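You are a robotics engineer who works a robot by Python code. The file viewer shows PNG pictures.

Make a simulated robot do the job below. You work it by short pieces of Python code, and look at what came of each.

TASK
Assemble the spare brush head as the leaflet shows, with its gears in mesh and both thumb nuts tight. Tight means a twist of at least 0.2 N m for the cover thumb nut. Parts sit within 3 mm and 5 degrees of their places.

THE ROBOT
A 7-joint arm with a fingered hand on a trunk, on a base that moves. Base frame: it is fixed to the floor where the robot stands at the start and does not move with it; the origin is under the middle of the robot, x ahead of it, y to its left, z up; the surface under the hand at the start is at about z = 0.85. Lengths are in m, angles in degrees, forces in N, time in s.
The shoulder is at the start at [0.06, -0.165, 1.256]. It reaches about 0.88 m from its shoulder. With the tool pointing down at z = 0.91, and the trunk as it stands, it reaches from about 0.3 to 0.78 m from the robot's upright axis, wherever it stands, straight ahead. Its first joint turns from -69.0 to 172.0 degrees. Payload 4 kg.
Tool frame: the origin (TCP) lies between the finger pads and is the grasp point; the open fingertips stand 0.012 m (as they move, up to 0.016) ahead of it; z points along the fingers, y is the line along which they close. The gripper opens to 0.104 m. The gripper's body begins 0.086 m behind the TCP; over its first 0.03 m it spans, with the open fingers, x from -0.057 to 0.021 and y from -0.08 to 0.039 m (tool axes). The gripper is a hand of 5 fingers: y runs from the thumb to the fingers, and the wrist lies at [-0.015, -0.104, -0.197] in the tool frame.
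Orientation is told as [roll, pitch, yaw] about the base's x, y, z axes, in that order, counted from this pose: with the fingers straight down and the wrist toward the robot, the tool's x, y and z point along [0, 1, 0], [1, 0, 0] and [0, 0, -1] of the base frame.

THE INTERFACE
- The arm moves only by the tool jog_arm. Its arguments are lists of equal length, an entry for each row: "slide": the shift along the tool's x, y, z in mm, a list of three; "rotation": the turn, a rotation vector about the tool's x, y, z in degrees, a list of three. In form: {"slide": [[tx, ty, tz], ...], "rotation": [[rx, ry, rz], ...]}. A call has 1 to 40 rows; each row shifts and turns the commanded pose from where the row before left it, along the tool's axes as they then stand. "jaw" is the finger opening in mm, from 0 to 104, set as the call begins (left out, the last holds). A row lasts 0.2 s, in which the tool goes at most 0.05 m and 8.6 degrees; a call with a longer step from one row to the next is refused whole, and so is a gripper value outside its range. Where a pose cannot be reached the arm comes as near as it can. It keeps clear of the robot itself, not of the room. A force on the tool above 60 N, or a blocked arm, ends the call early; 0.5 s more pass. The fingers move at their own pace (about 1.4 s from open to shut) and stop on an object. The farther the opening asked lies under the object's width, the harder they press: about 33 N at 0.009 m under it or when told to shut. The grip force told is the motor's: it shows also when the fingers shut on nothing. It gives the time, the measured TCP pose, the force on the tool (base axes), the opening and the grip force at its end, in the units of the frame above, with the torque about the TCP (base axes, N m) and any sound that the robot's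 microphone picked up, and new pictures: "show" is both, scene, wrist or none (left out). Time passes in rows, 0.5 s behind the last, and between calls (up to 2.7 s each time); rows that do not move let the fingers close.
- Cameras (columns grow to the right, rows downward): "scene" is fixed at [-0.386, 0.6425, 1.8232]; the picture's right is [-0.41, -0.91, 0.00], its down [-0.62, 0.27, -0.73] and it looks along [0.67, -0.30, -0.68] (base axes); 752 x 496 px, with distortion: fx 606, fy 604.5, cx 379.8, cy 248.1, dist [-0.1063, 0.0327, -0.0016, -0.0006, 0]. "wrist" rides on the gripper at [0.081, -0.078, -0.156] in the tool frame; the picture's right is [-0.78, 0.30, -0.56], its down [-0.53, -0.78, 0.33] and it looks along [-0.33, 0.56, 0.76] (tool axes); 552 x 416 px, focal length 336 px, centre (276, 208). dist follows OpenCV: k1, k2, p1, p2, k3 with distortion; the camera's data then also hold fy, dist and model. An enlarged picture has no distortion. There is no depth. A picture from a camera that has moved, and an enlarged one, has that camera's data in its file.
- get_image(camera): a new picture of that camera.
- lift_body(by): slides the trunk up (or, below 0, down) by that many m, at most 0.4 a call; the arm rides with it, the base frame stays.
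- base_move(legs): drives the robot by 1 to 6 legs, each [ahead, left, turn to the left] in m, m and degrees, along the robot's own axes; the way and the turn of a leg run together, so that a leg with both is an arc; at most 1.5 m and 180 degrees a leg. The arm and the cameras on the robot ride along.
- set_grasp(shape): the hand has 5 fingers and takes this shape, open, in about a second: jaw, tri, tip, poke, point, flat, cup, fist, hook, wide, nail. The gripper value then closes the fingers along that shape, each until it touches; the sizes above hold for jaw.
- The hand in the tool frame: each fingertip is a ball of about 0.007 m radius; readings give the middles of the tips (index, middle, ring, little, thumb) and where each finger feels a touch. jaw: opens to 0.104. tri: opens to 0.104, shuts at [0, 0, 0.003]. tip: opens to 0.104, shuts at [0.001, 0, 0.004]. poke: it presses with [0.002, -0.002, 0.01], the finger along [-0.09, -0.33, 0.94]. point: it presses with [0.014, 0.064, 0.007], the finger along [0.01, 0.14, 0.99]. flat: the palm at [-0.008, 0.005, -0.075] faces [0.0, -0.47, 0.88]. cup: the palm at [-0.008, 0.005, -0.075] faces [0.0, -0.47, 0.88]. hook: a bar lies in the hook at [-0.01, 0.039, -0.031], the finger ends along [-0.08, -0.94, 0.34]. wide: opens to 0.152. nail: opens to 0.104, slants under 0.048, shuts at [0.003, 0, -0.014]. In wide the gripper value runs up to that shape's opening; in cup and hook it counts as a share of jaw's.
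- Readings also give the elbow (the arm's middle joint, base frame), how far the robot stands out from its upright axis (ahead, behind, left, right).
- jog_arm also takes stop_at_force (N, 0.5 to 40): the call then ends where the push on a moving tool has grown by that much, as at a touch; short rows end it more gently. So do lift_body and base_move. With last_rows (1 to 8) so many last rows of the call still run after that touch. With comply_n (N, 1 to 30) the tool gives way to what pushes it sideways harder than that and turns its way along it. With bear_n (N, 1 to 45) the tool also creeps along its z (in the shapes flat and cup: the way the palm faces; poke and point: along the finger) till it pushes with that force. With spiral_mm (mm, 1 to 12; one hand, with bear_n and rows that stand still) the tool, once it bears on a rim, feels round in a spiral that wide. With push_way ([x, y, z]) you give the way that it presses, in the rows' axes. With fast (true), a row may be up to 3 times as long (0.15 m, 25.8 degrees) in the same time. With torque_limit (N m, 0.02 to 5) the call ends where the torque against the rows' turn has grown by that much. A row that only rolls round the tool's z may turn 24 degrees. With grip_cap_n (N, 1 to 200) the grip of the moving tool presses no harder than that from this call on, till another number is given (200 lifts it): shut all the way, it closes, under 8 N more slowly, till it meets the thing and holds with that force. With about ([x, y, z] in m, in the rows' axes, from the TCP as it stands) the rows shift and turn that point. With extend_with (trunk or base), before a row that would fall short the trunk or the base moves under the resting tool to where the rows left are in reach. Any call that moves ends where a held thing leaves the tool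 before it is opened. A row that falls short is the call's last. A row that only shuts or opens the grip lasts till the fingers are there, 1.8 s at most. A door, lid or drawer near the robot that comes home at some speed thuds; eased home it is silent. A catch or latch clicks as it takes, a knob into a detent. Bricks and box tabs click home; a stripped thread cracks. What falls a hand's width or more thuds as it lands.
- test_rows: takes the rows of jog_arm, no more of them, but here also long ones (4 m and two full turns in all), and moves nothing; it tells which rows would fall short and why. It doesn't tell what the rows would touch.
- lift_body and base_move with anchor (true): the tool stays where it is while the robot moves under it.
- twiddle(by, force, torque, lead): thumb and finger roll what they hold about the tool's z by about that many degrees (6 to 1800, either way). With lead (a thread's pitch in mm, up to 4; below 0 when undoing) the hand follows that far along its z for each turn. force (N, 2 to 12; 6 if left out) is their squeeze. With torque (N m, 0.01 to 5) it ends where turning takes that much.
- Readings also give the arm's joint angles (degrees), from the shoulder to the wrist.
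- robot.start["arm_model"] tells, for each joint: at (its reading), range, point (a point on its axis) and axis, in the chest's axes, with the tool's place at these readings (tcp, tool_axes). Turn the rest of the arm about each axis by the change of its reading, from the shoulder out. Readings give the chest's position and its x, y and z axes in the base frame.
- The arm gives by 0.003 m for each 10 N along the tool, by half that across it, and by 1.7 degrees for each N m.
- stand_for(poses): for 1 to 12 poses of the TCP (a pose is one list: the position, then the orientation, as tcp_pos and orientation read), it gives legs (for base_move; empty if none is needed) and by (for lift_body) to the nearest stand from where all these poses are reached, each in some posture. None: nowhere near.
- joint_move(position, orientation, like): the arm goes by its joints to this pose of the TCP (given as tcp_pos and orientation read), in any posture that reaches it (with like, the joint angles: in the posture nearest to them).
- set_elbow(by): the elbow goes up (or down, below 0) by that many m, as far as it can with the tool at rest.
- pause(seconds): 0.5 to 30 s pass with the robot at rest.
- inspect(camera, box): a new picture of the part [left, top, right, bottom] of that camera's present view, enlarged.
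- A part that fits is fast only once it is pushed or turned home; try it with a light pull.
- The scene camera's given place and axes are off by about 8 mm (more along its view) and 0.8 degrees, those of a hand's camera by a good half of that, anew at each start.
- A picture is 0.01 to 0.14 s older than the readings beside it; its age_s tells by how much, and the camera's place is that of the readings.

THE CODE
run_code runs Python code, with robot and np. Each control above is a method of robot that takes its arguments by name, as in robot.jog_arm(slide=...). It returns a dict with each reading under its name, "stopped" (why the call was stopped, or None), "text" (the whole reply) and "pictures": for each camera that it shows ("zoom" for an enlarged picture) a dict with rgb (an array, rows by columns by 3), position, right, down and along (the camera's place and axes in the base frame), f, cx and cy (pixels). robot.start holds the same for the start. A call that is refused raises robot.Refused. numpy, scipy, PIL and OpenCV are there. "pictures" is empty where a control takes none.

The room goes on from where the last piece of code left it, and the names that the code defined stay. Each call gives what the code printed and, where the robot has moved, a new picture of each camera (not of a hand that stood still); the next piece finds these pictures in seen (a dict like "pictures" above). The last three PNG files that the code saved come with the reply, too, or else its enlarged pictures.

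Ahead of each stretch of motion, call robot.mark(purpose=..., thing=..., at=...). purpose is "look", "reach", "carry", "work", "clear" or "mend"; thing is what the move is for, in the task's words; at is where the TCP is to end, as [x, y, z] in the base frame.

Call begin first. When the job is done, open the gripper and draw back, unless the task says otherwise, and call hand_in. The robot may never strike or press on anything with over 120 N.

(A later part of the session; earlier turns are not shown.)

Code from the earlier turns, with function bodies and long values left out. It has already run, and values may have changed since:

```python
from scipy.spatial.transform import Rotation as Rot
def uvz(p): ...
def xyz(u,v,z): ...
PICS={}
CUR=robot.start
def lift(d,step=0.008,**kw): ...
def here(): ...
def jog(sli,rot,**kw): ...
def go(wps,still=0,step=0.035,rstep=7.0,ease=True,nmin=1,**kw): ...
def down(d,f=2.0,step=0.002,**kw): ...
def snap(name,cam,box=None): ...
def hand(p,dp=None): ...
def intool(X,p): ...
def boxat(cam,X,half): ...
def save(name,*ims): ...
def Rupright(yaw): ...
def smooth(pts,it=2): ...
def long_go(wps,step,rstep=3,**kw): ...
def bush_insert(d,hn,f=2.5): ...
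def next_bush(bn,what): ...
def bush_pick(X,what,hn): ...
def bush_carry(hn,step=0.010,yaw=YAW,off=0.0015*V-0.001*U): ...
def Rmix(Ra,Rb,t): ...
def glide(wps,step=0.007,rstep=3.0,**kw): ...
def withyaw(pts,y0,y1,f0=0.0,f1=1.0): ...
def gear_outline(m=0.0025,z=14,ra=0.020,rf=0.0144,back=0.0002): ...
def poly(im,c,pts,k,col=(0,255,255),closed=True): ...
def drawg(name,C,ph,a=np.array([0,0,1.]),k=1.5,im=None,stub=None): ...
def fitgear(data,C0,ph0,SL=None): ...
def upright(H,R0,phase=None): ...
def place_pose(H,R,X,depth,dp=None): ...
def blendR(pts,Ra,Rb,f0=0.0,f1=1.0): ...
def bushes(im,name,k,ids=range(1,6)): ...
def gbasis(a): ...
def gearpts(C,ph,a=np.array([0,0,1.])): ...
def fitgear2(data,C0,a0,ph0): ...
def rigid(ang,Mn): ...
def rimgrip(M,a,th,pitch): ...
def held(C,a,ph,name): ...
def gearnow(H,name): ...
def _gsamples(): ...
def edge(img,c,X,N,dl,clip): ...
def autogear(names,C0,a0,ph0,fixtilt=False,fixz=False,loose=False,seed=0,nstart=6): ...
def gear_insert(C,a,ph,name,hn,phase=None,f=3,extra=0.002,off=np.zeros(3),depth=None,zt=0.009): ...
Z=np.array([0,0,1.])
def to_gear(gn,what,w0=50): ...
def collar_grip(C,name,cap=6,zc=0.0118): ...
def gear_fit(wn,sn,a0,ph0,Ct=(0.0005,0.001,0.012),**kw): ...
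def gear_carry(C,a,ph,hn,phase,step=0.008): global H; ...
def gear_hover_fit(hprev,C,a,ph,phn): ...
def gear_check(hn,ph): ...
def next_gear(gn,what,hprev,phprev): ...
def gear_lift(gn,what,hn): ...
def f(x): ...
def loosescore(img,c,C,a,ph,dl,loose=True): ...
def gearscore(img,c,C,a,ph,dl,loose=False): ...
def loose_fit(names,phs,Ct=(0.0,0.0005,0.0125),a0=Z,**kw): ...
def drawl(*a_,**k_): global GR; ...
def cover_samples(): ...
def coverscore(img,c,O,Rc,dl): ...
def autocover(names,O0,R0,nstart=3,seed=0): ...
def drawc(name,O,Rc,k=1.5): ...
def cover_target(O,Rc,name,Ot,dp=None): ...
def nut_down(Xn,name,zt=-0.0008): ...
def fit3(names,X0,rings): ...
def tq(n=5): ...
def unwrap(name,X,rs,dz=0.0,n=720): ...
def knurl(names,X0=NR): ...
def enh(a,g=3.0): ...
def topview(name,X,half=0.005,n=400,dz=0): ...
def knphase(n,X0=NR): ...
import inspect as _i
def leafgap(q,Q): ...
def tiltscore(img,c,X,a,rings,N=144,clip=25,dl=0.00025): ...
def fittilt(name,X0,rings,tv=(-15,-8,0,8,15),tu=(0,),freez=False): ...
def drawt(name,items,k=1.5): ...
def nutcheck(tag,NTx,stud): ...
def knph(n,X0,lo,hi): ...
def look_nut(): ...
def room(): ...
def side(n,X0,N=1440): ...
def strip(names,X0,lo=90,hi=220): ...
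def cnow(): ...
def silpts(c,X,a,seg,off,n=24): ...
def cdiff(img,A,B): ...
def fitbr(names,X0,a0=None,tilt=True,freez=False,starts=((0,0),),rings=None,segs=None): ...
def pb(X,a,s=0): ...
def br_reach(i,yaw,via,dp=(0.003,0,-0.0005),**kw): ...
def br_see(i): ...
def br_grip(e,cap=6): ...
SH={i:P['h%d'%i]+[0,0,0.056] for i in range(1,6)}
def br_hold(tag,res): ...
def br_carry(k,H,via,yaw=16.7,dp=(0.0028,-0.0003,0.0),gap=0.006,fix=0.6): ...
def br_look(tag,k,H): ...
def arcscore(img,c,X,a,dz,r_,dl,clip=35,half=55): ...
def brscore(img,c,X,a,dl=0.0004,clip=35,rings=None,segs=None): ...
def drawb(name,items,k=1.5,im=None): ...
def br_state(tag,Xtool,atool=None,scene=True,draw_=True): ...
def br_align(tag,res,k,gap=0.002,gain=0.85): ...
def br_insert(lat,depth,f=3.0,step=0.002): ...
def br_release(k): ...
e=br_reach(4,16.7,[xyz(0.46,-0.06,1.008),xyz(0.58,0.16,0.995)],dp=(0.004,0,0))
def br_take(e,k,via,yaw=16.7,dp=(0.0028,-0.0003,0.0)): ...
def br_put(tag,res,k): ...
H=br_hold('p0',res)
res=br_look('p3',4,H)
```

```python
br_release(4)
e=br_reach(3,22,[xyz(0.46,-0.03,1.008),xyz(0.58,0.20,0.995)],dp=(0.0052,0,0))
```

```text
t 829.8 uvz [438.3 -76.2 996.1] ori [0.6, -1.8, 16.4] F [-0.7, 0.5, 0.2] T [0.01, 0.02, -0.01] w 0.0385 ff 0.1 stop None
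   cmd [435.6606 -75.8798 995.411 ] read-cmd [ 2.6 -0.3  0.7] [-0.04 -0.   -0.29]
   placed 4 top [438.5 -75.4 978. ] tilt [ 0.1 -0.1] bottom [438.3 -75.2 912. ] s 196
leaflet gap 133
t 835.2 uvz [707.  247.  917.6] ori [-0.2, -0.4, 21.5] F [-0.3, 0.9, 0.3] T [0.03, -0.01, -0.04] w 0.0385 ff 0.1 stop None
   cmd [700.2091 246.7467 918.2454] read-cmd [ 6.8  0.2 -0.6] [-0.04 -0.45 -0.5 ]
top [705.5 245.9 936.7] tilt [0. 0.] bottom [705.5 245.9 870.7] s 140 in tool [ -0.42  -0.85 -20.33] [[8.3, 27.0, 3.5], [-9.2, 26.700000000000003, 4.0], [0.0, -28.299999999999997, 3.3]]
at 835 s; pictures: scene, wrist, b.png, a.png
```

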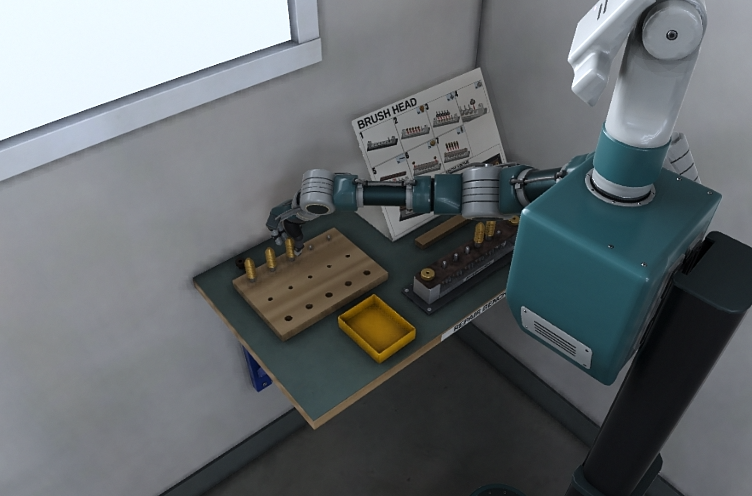

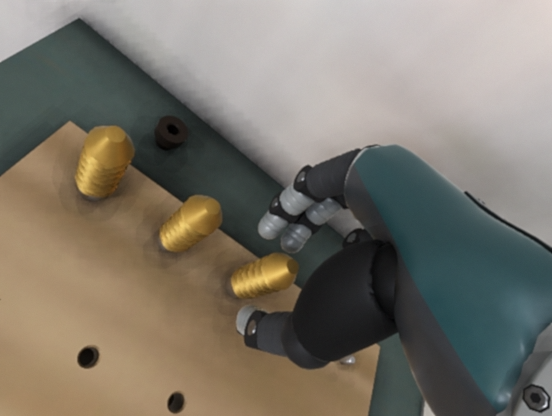

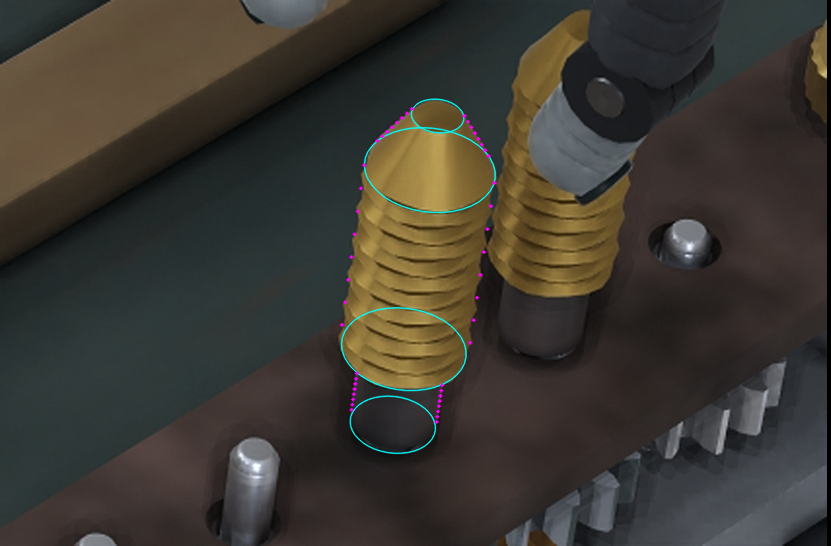

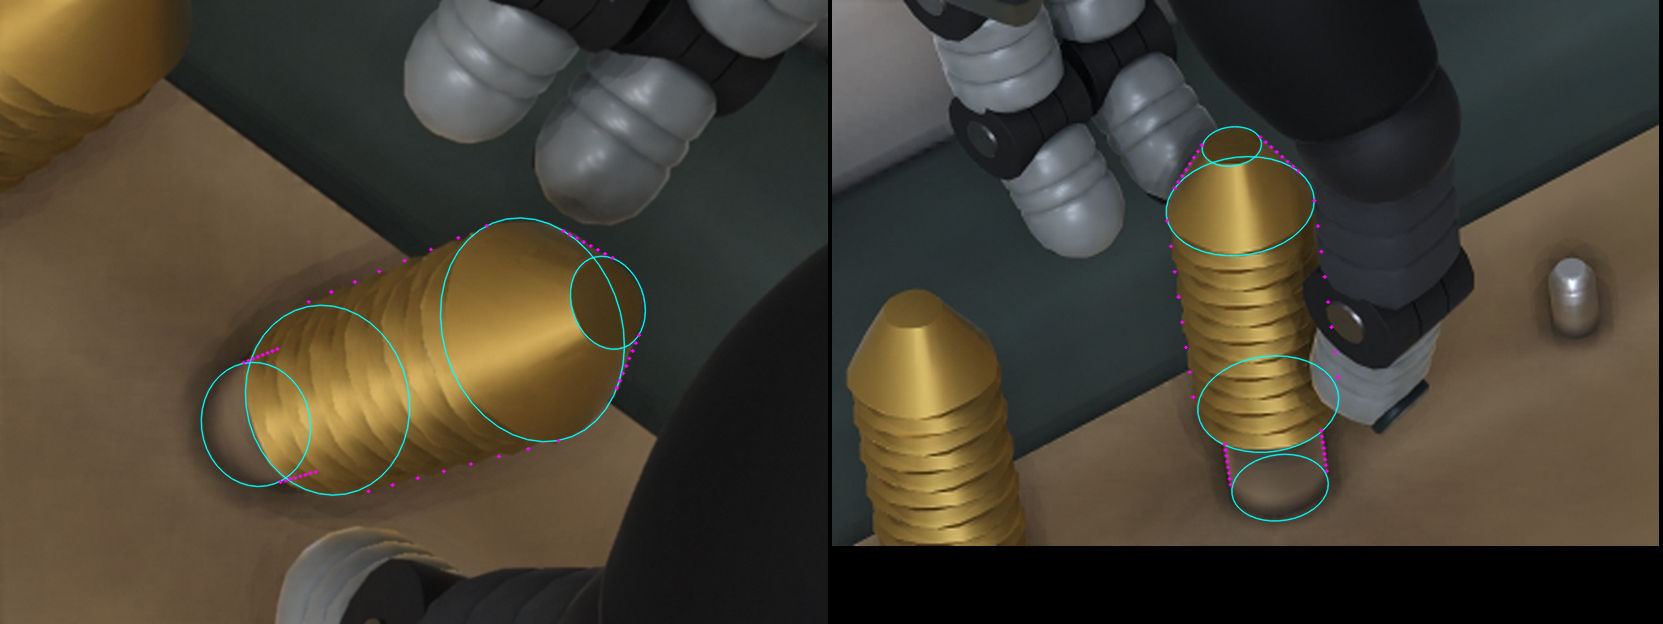

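```python
print(CUR['joint angles'],uvz(CUR['elbow'])*1000)
H,res=br_take(e,3,[xyz(0.66,0.228,0.972),xyz(0.55,0.10,0.990),xyz(0.475,-0.02,0.987)])
```

```text
[53.1, 4.3, -58.1, 54.7, 17.4, -61.0, 48.2] [ 364.9702    6.1827 1142.    ]
t 837.8 uvz [707.  246.7 917.7] ori [-0.2, -0.4, 21.6] F [-1.0, -0.5, 0.3] T [-0.01, 0.0, 0.01] w 0.0123 ff 5.2 stop None
   | mean force: [0.04, 0.03, 0.08]
   | touch: [[0.0058, 0.0059, 0.0032], [-0.0068, 0.0065, 0.0035], -, -, [0.0004, -0.0102, 0.0024]]
   cmd [700.2091 246.7467 918.2454] read-cmd [ 6.8 -0.  -0.5] [-0.04 -0.45 -0.4 ]
[[8.6, 12.0, 4.0], [-9.0, 10.6, 3.5], [0.3, -16.0, 3.1]]
   g1 top [705.5 245.3 936.9] tilt [ 0.5 -0.9] bottom [704.9 246.4 870.9] s 142 tool [ -0.8  -1.  -20.3]
t 839.4 uvz [704.  248.1 940. ] ori [-0.2, -0.4, 21.6] F [-0.3, -0.7, -1.4] T [-0.01, 0.02, 0.0] w 0.0106 ff 4.8 stop None
   | touch: [[0.0048, 0.0057, 0.0045], [-0.0062, 0.0065, 0.0044], -, -, [-0.0013, -0.0103, 0.0025]]
   cmd [700.2091 246.7467 940.2454] read-cmd [ 3.8  1.3 -0.2] [-0.04 -0.45 -0.4 ]
   g2 top [702.7 247.  959.8] tilt [-1.3 -2. ] bottom [704.3 249.2 893.9] s 132 tool [ -1.1  -1.9 -20.3]
target [435.4856 -41.421  978.2027] rows 39 step 0.010927994960509878 leaflet gap 103
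t 847.4 uvz [440.4 -40.  978.7] ori [-0.1, -0.1, 16.3] F [-1.4, -0.1, -0.4] T [-0.03, -0.01, 0.0] w 0.011 ff 6.1 stop None
   | touch: [[0.0063, 0.0062, 0.0042], [-0.0056, 0.007, 0.0035], -, -, [0.0, -0.0099, 0.0029]]
   cmd [435.4856 -41.421  978.2027] read-cmd [4.9 1.4 0.5] [-0.07 -0.12 -0.4 ]
   p0 top [439.1 -40.  997.8] tilt [1.2 0.8] bottom [437.7 -40.9 931.8] s 166 tool [  0.2  -0.5 -20.3]
   p0s top [438.1 -40.  997.8] tilt [1.2 0.3] bottom [436.6 -40.4 931.8] s 176 tool [  0.2  -1.5 -20.3]
   shaft [437.7 -40.5 927.6]
at 847 s; pictures: scene, wrist, a.png
```

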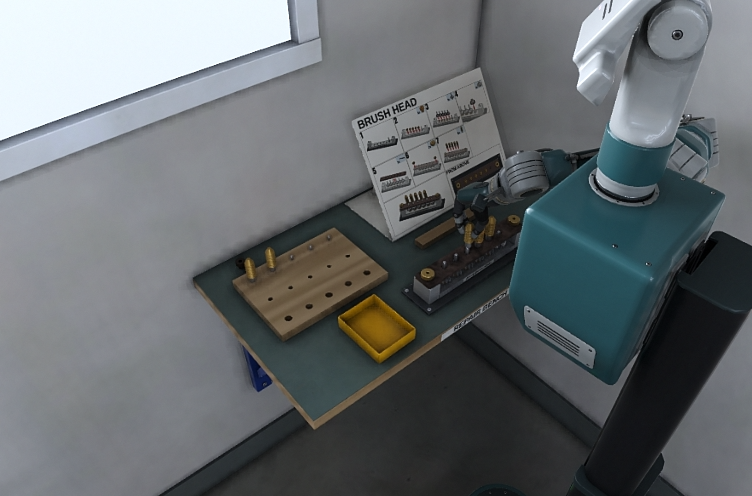

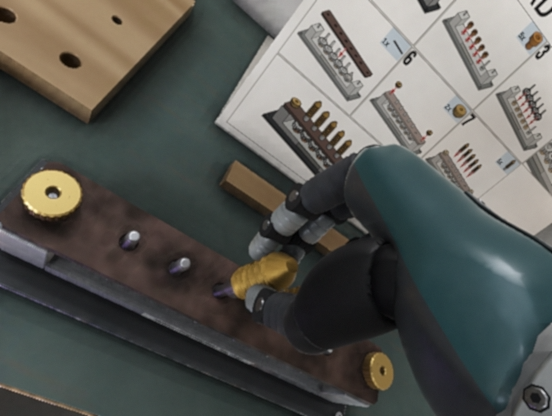

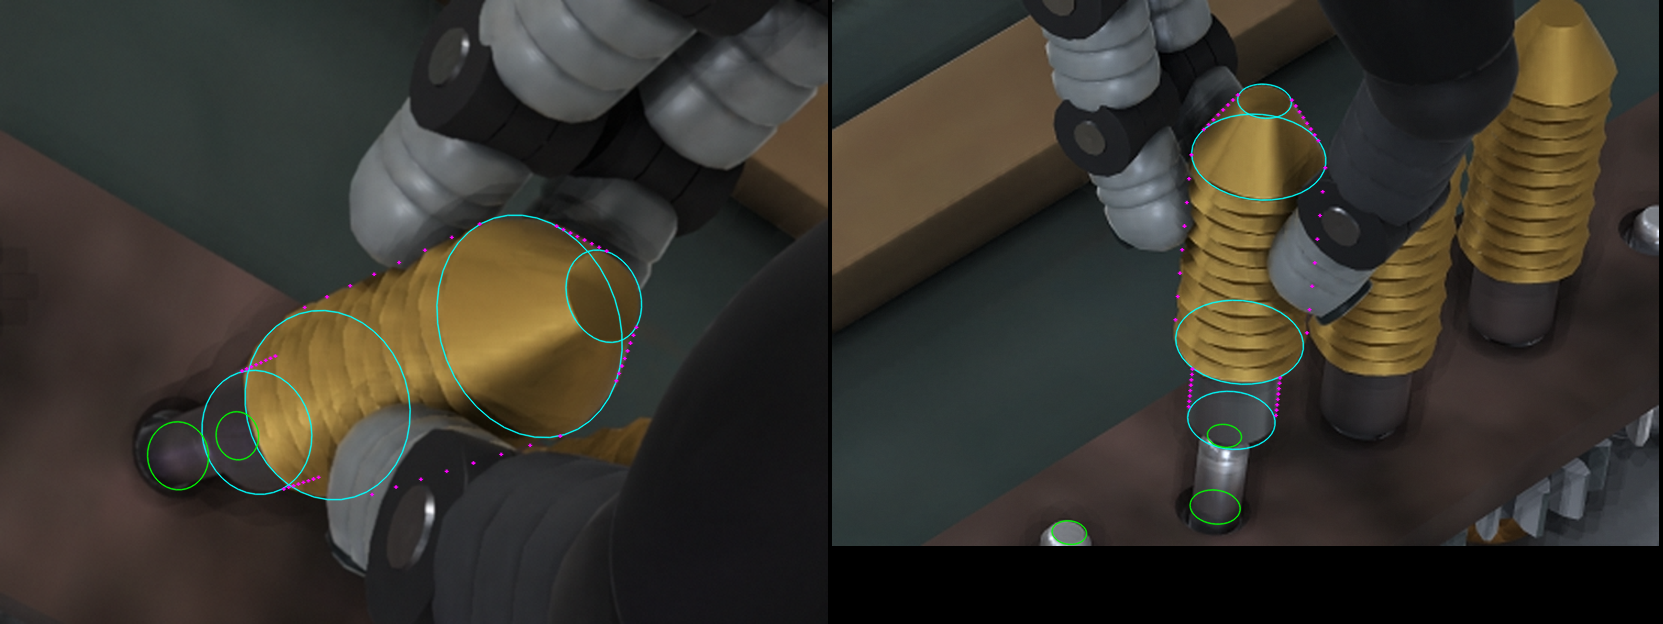

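```python
H=br_hold('p0',res)
r=br_put('p0',res,3)
res=br_look('p3',3,H)
```

```text
lat [ 0.5  0.2 -0. ] gap 4.2
t 849.6 uvz [439.7 -41.4 960.4] ori [0.4, -1.2, 16.2] F [-0.7, 0.4, -0.1] T [0.01, 0.03, 0.0] w 0.011 ff 5.8 stop None
   | touch: [[0.0052, 0.0058, 0.0039], [-0.0061, 0.0073, 0.0036], -, -, [-0.0002, -0.01, 0.0028]]
   cmd [435.0096 -41.6533 960.539 ] read-cmd [ 4.6  0.3 -0.1] [ 0.04 -0.21 -0.5 ]
t 851.0 uvz [438.3 -39.6 959.1] ori [0.3, -1.2, 16.3] F [-0.7, 0.8, 2.2] T [-0.03, 0.02, 0.0] w 0.0094 ff 14.0 stop stopped in row 5: the force on the tool changed by as much as was asked; the commanded pose now lies on the row's line, as far along as the tool got
   | touch: [[0.0055, 0.0056, 0.0042], [-0.0067, 0.0072, 0.0049], -, -, [-0.001, -0.0103, 0.0024]]
   | heard: snap
   cmd [435.0096 -41.6533 959.1104] read-cmd [ 3.3  2.  -0. ] [-0.06 -0.24 -0.4 ]
   p3 top [438.  -40.5 978.3] tilt [ 0.7 -0.2] bottom [437.2 -40.3 912.3] s 166 tool [ -0.8  -0.1 -20.3]
   p3s top [438.6 -41.1 978.3] tilt [ 0.4 -0.2] bottom [438.2 -40.8 912.3] s 179 tool [ -1.3   0.5 -20.3]
   shaft [437.7 -40.5 927.6]
at 851 s; pictures: scene, wrist, a.png
```

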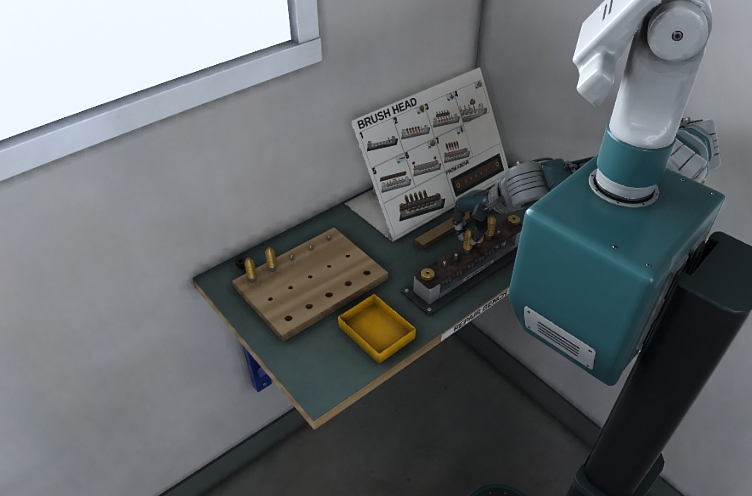

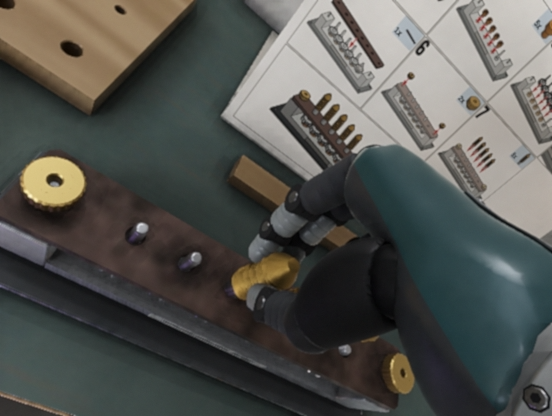

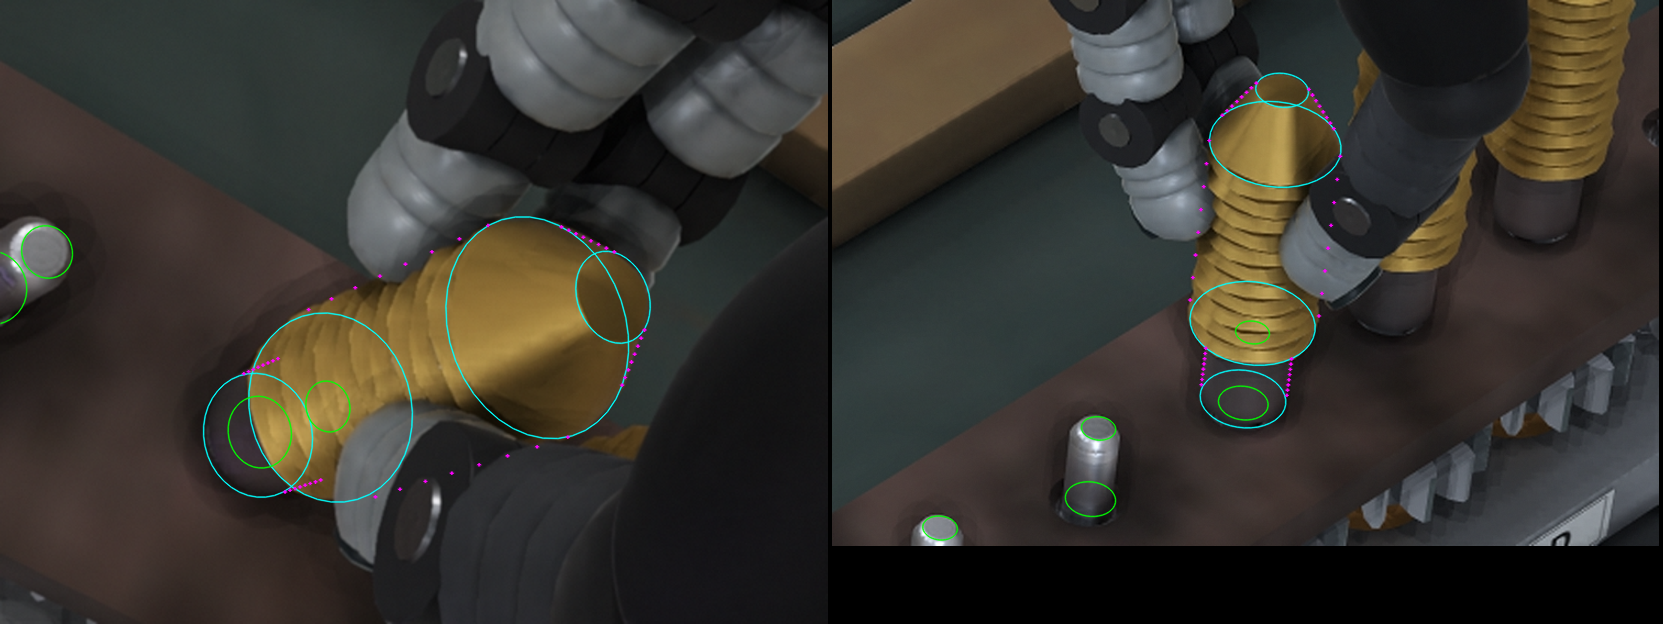

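```python
br_release(3)
e=br_reach(2,28,[xyz(0.46,0.005,1.008),xyz(0.58,0.24,0.995)],dp=(0.0052,0.0003,-0.001))
print(CUR['joint angles'],uvz(CUR['elbow'])*1000)
```

```text
t 853.8 uvz [438.8 -40.5 994.5] ori [0.3, -1.2, 16.3] F [0.1, -0.5, 1.0] T [-0.02, 0.03, -0.01] w 0.0389 ff 0.0 stop None
   cmd [435.0096 -41.6533 995.1104] read-cmd [ 3.8  1.2 -0.6] [-0.06 -0.24 -0.4 ]
   placed 3 top [438. -41. 978.] tilt [ 0.3 -0.3] bottom [437.7 -40.6 912. ] s 194
leaflet gap 150
t 859.3 uvz [706.4 300.8 919.1] ori [-0.2, -0.1, 27.7] F [-0.9, -0.3, 0.3] T [0.01, 0.02, 0.05] w 0.0389 ff 0.1 stop None
   cmd [700.4533 298.3989 919.2088] read-cmd [ 6.   2.4 -0.1] [-0.13 -0.18 -0.3 ]
top [705.5 299.7 936.7] tilt [0. 0.] bottom [705.5 299.7 870.7] s 146 in tool [ -0.36  -1.12 -17.76] [[8.1, 26.8, 3.7], [-8.3, 27.099999999999998, 3.3], [-0.8, -28.1, 2.8]]
[58.0, -1.6, -64.5, 45.6, 23.9, -55.6, 45.2] [ 375.2578   43.6049 1164.4   ]
at 859 s; pictures: scene, wrist, b.png, a.png
```

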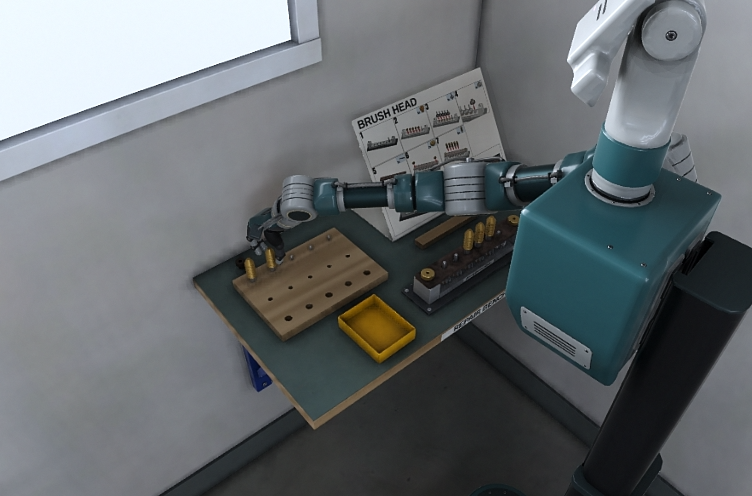

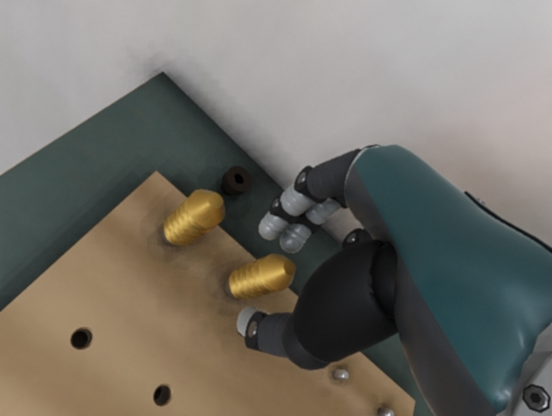

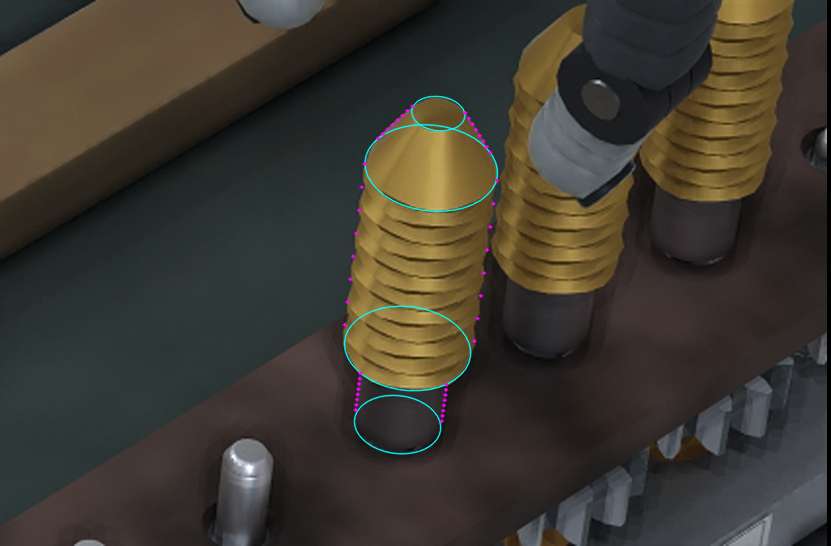

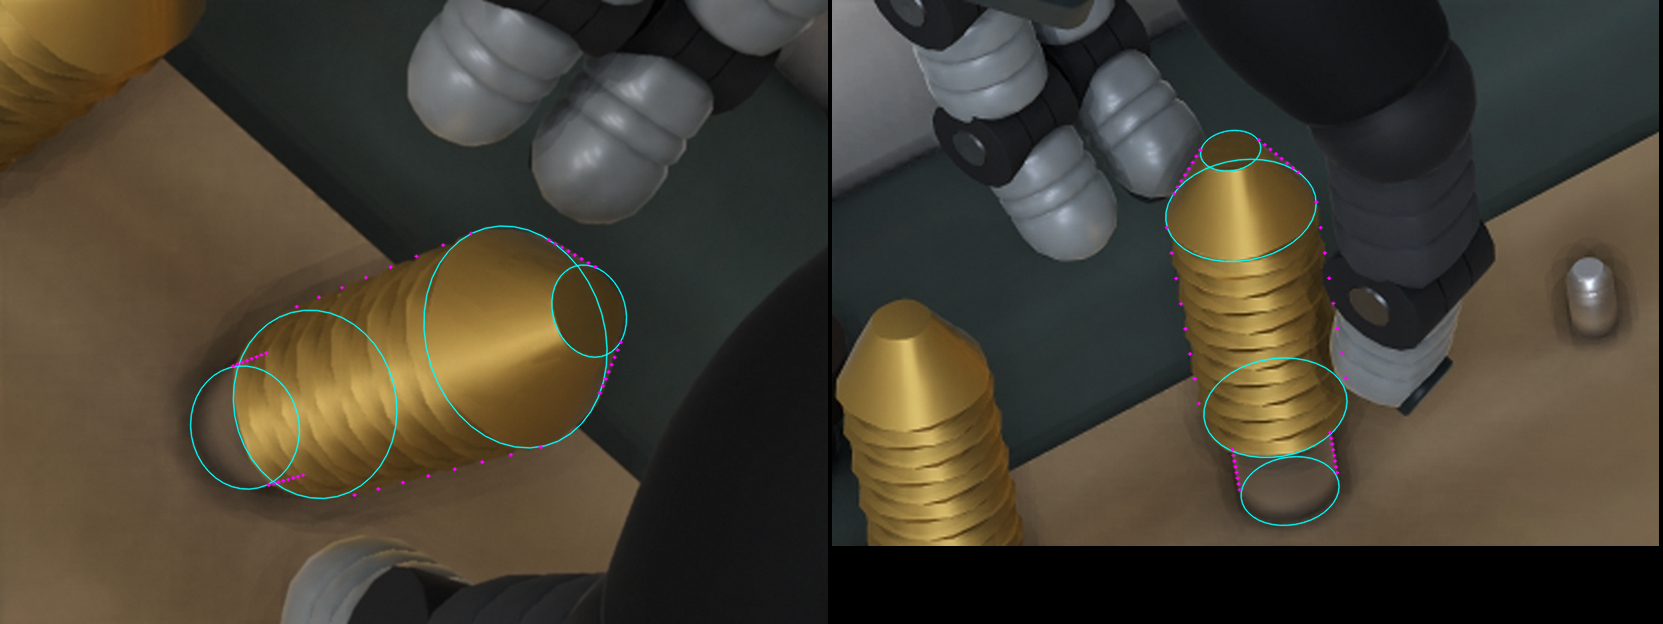

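```python
H,res=br_take(e,2,[xyz(0.66,0.272,0.972),xyz(0.55,0.135,0.990),xyz(0.475,0.018,0.988)],dp=(0.003,0.0003,0.0))
```

```text
t 862.0 uvz [705.4 297.6 918.7] ori [-0.2, -0.1, 27.7] F [0.6, -0.3, -0.2] T [0.01, -0.04, -0.01] w 0.0102 ff 6.4 stop None
   | mean force: [0.03, 0.15, 0.18]
   | touch: [[0.0055, 0.0082, 0.0038], [-0.0047, 0.0085, 0.0043], -, -, [-0.0013, -0.0089, 0.003]]
   cmd [700.4533 298.3989 919.2088] read-cmd [ 4.9 -0.8 -0.5] [-0.13 -0.18 -0.3 ]
[[8.9, 11.9, 3.5], [-8.3, 13.100000000000001, 3.8], [-0.1, -14.1, 3.5]]
   g1 top [708.4 298.  935.8] tilt [3.1 1.3] bottom [704.8 296.5 869.9] s 146 tool [ -0.4   2.5 -17.7]
t 863.6 uvz [706.8 298.3 942.2] ori [-0.2, -0.1, 27.7] F [0.2, -0.4, 0.5] T [0.03, -0.01, 0.0] w 0.0102 ff 5.9 stop None
   | touch: [[0.0066, 0.0081, 0.0042], [-0.0052, 0.0089, 0.0039], -, -, [-0.0016, -0.0092, 0.0029]]
   cmd [700.4533 298.3989 941.2088] read-cmd [ 6.4 -0.1  1. ] [-0.13 -0.18 -0.3 ]
   g2 top [708.9 298.6 959.3] tilt [2.9 1.5] bottom [705.6 296.9 893.4] s 142 tool [ -0.2   2.4 -17.7]
target [435.9414  -4.8676 980.7966] rows 39 step 0.011149858468999619 leaflet gap 124
t 871.7 uvz [440.3  -3.1 981.9] ori [-0.1, -0.2, 16.5] F [0.4, -0.4, -1.1] T [0.0, -0.01, 0.03] w 0.0101 ff 4.3 stop None
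   | touch: [[0.0048, 0.0075, 0.0044], [-0.0054, 0.0083, 0.0039], -, -, [-0.0013, -0.0093, 0.0027]]
   cmd [435.9414  -4.8676 980.7966] read-cmd [4.4 1.8 1.1] [-0.04 -0.22 -0.2 ]
   p0 top [442.4  -3.5 998.4] tilt [2.7 1.2] bottom [439.3  -4.9 932.5] s 168 tool [ -0.2   2.1 -17.7]
   p0s top [441.2  -3.1 998.4] tilt [2.1 1.3] bottom [438.7  -4.5 932.4] s 173 tool [  0.2   0.9 -17.8]
   shaft [437.6  -5.5 927.7]
at 872 s; pictures: scene, wrist, a.png
```

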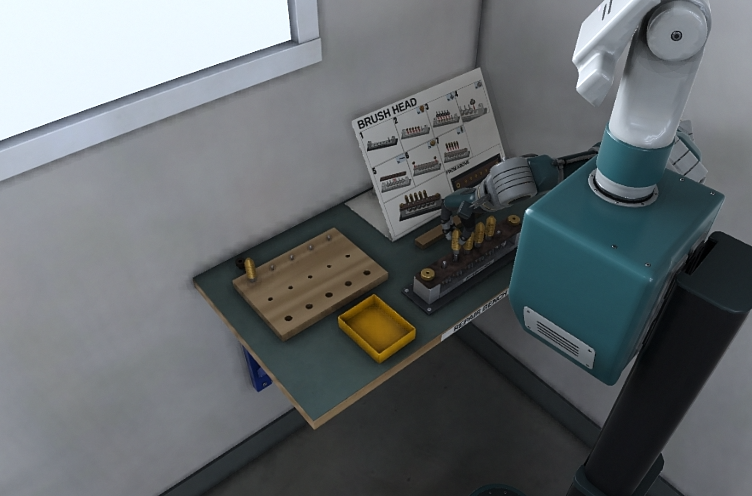

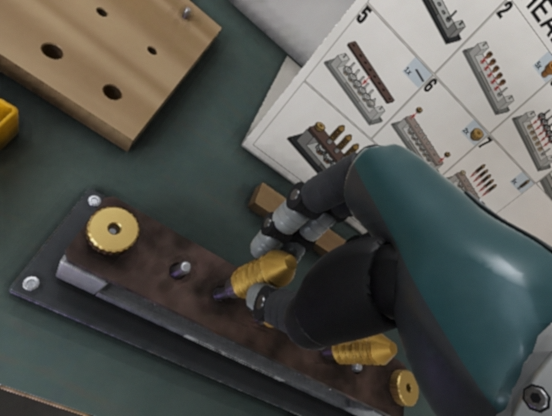

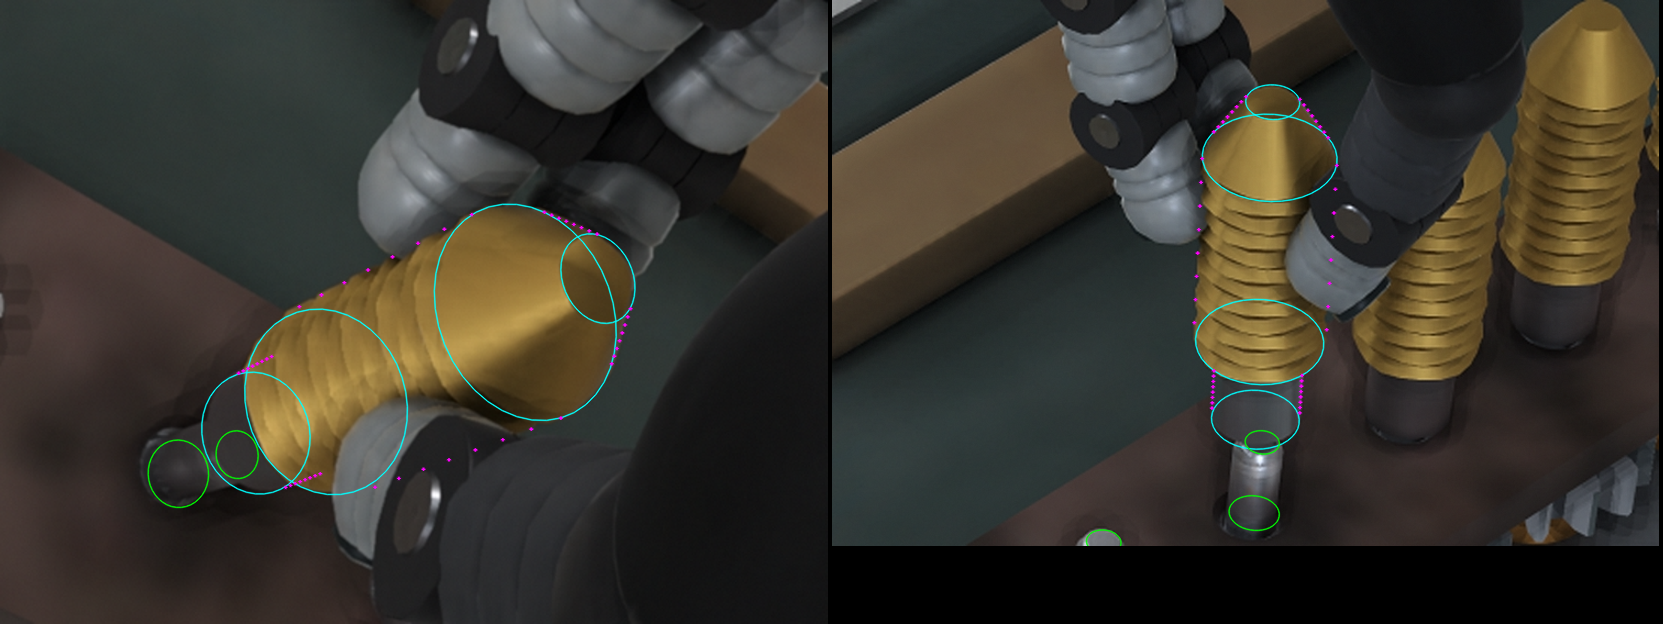

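```python
exec(_i.getsource(br_put).replace('<0.0016','<0.0022'))
H=br_hold('p0',res)
r=br_put('p0',res,2)
res=br_look('p3',2,H)
```

```text
lat [-1.4 -0.8 -0. ] gap 4.8
t 873.6 uvz [437.6  -5.6 961.9] ori [0.8, -2.0, 16.5] F [-0.2, -0.5, -0.4] T [0.03, -0.02, 0.03] w 0.0101 ff 4.2 stop None
   | touch: [[0.0058, 0.0082, 0.0044], [-0.0043, 0.009, 0.0035], -, -, [-0.0012, -0.0091, 0.0023]]
   cmd [433.4814  -6.2085 962.5422] read-cmd [ 4.1  0.6 -0.6] [-0.17 -0.11 -0.19]
t 875.3 uvz [437.   -4.5 959.7] ori [0.7, -2.0, 16.4] F [1.0, -1.5, 0.8] T [-0.01, -0.03, -0.01] w 0.0101 ff 14.0 stop stopped in row 6: the force on the tool changed by as much as was asked; the commanded pose now lies on the row's line, as far along as the tool got
   | touch: [[0.0055, 0.0081, 0.003], [-0.0061, 0.0085, 0.0041], -, -, [-0.0016, -0.0095, 0.0029]]
   | heard: snap
   cmd [433.4814  -6.2085 959.685 ] read-cmd [3.6 1.7 0. ] [-0.27 -0.14 -0.29]
   p3 top [438.5  -5.8 976.8] tilt [ 0.8 -0.1] bottom [437.6  -5.6 910.8] s 168 tool [ -0.9   2.4 -17.7]
   p3s top [439.8  -5.8 976.8] tilt [0.5 0.2] bottom [439.1  -6.  910.8] s 181 tool [ -0.9   3.6 -17.7]
   shaft [437.6  -5.5 927.7]
at 875 s; pictures: scene, wrist, a.png
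```

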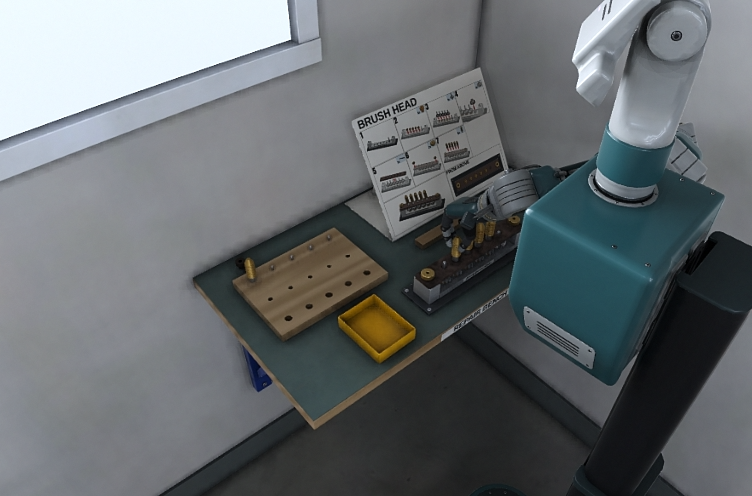

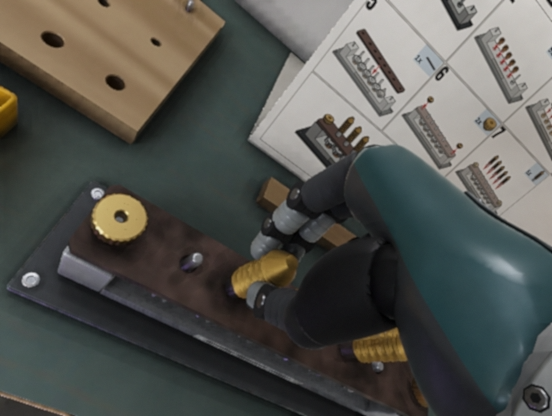

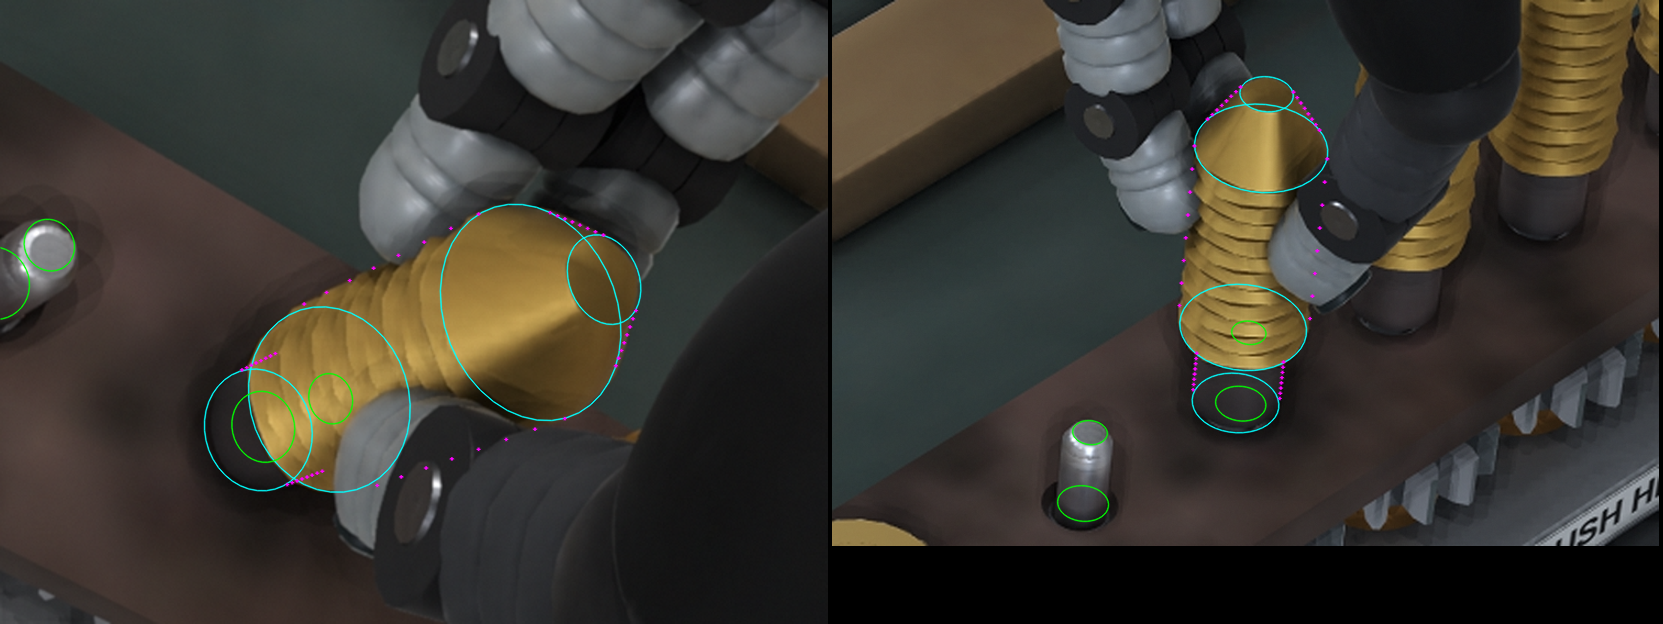

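```python
br_release(2)
e=br_reach(1,38,[xyz(0.46,0.04,1.008),xyz(0.58,0.28,0.995)],dp=(0.0048,0.001,-0.0005))
print(CUR['joint angles'],uvz(CUR['elbow'])*1000)
```

```text
t 878.1 uvz [437.6  -4.7 995.5] ori [0.7, -2.0, 16.5] F [0.0, 0.4, -0.5] T [0.0, -0.01, -0.04] w 0.0388 ff 0.1 stop None
   cmd [433.4814  -6.2085 995.685 ] read-cmd [ 4.1  1.5 -0.2] [-0.27 -0.14 -0.19]
   placed 2 top [438.2  -5.2 978. ] tilt [-0.1  0.1] bottom [438.3  -5.3 912. ] s 193
leaflet gap 164
t 884.5 uvz [707.5 350.  917.9] ori [-0.4, -0.2, 37.6] F [0.2, -0.3, 0.1] T [-0.01, -0.02, 0.0] w 0.0388 ff 0.0 stop None
   cmd [700.8997 349.807  918.7285] read-cmd [ 6.6  0.2 -0.8] [-0.19 -0.4  -0.4 ]
top [704.7 351.5 936.7] tilt [0. 0.] bottom [704.7 351.5 870.7] s 145 in tool [  1.47  -1.77 -19.77] [[8.6, 26.8, 4.3], [-8.8, 27.7, 4.4], [0.0, -27.900000000000002, 3.0]]
[65.7, -9.0, -80.7, 31.1, 43.9, -44.0, 36.8] [ 383.2658   91.5248 1201.1   ]
at 884 s; pictures: scene, wrist, b.png, a.png
```

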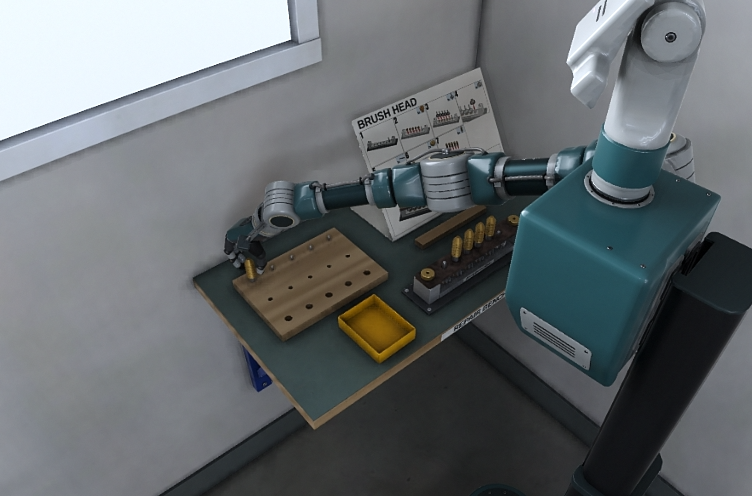

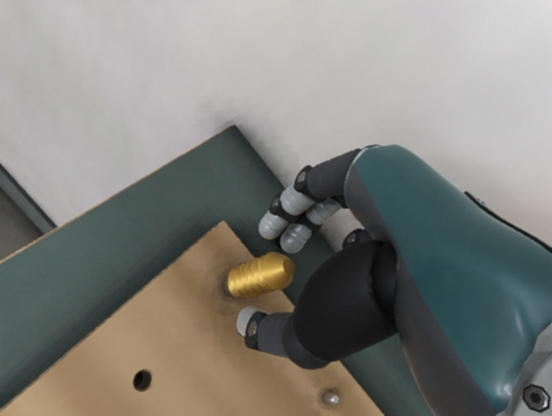

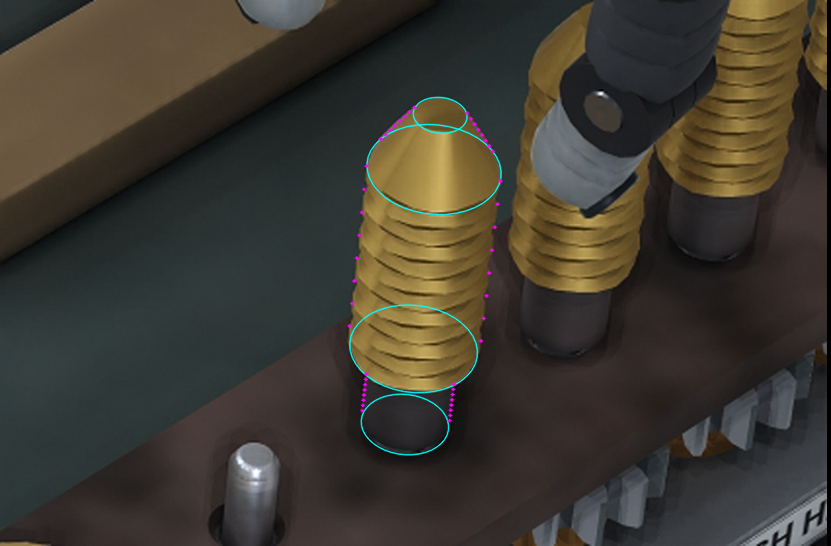

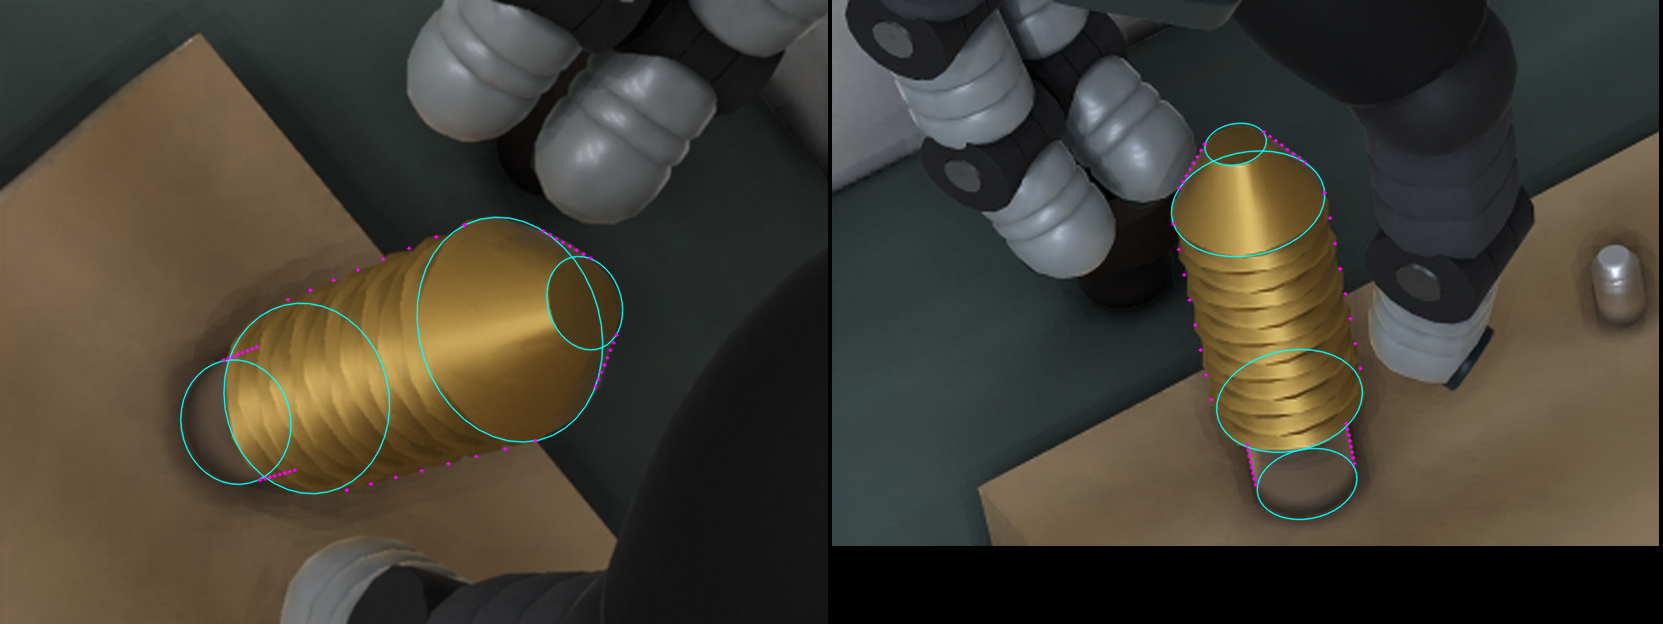

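```python
H,res=br_take(e,1,[xyz(0.66,0.318,0.972),xyz(0.55,0.17,0.990),xyz(0.475,0.05,0.988)],dp=(0.003,0.0003,0.0))
```

```text
t 887.3 uvz [707.3 351.1 918.1] ori [-0.4, -0.2, 37.6] F [0.1, 0.3, 0.0] T [-0.04, -0.04, 0.02] w 0.009 ff 6.3 stop None
   | mean force: [-0.01, 0.13, -0.37]
   | touch: [[0.0062, 0.009, 0.004], [-0.005, 0.0074, 0.0038], -, -, [0.0017, -0.0086, 0.0038]]
   cmd [700.6194 350.5261 918.7285] read-cmd [ 6.7  0.5 -0.6] [-0.19 -0.4  -0.4 ]
[[9.1, 13.100000000000001, 3.5], [-8.7, 10.200000000000001, 3.4], [0.6, -13.899999999999999, 3.0]]
   g1 top [708.1 353.2 936.8] tilt [1.8 2. ] bottom [706.  350.9 870.8] s 148 tool [  1.9   1.9 -19.8]
t 888.9 uvz [705.4 351.5 940.2] ori [-0.4, -0.2, 37.6] F [0.0, -0.1, 0.4] T [-0.03, 0.02, -0.01] w 0.009 ff 5.8 stop None
   | touch: [[0.0059, 0.0091, 0.0042], [-0.0046, 0.0062, 0.0043], -, -, [0.0009, -0.0079, 0.0037]]
   cmd [700.6194 350.5261 940.7285] read-cmd [ 4.7  1.  -0.5] [-0.19 -0.4  -0.4 ]
   g2 top [707.2 353.2 959. ] tilt [1.7 1.9] bottom [705.2 351.  893.1] s 135 tool [  1.8   1.9 -19.8]
target [435.5407  28.2554 978.6976] rows 39 step 0.011547863804494919 leaflet gap 141
t 897.8 uvz [440.2  30.4 978.3] ori [0.0, -0.2, 16.5] F [-0.7, 0.8, 0.0] T [0.0, 0.0, 0.01] w 0.0071 ff 3.5 stop None
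   | touch: [[0.0059, 0.009, 0.0041], [-0.0045, 0.0076, 0.0037], -, -, [0.0006, -0.0093, 0.004]]
   cmd [435.5407  28.2554 978.6976] read-cmd [ 4.7  2.1 -0.4] [ 0.06 -0.19 -0.2 ]
   p0 top [440.8  32.3 996.8] tilt [2.2 0. ] bottom [438.3  32.3 930.9] s 164 tool [  1.9   1.  -19.8]
   p0s top [440.3  32.2 996.8] tilt [ 1.9 -0.2] bottom [438.1  32.5 930.9] s 171 tool [  1.9   0.5 -19.8]
   shaft [437.6  29.5 927.5]
at 898 s; pictures: scene, wrist, a.png
```

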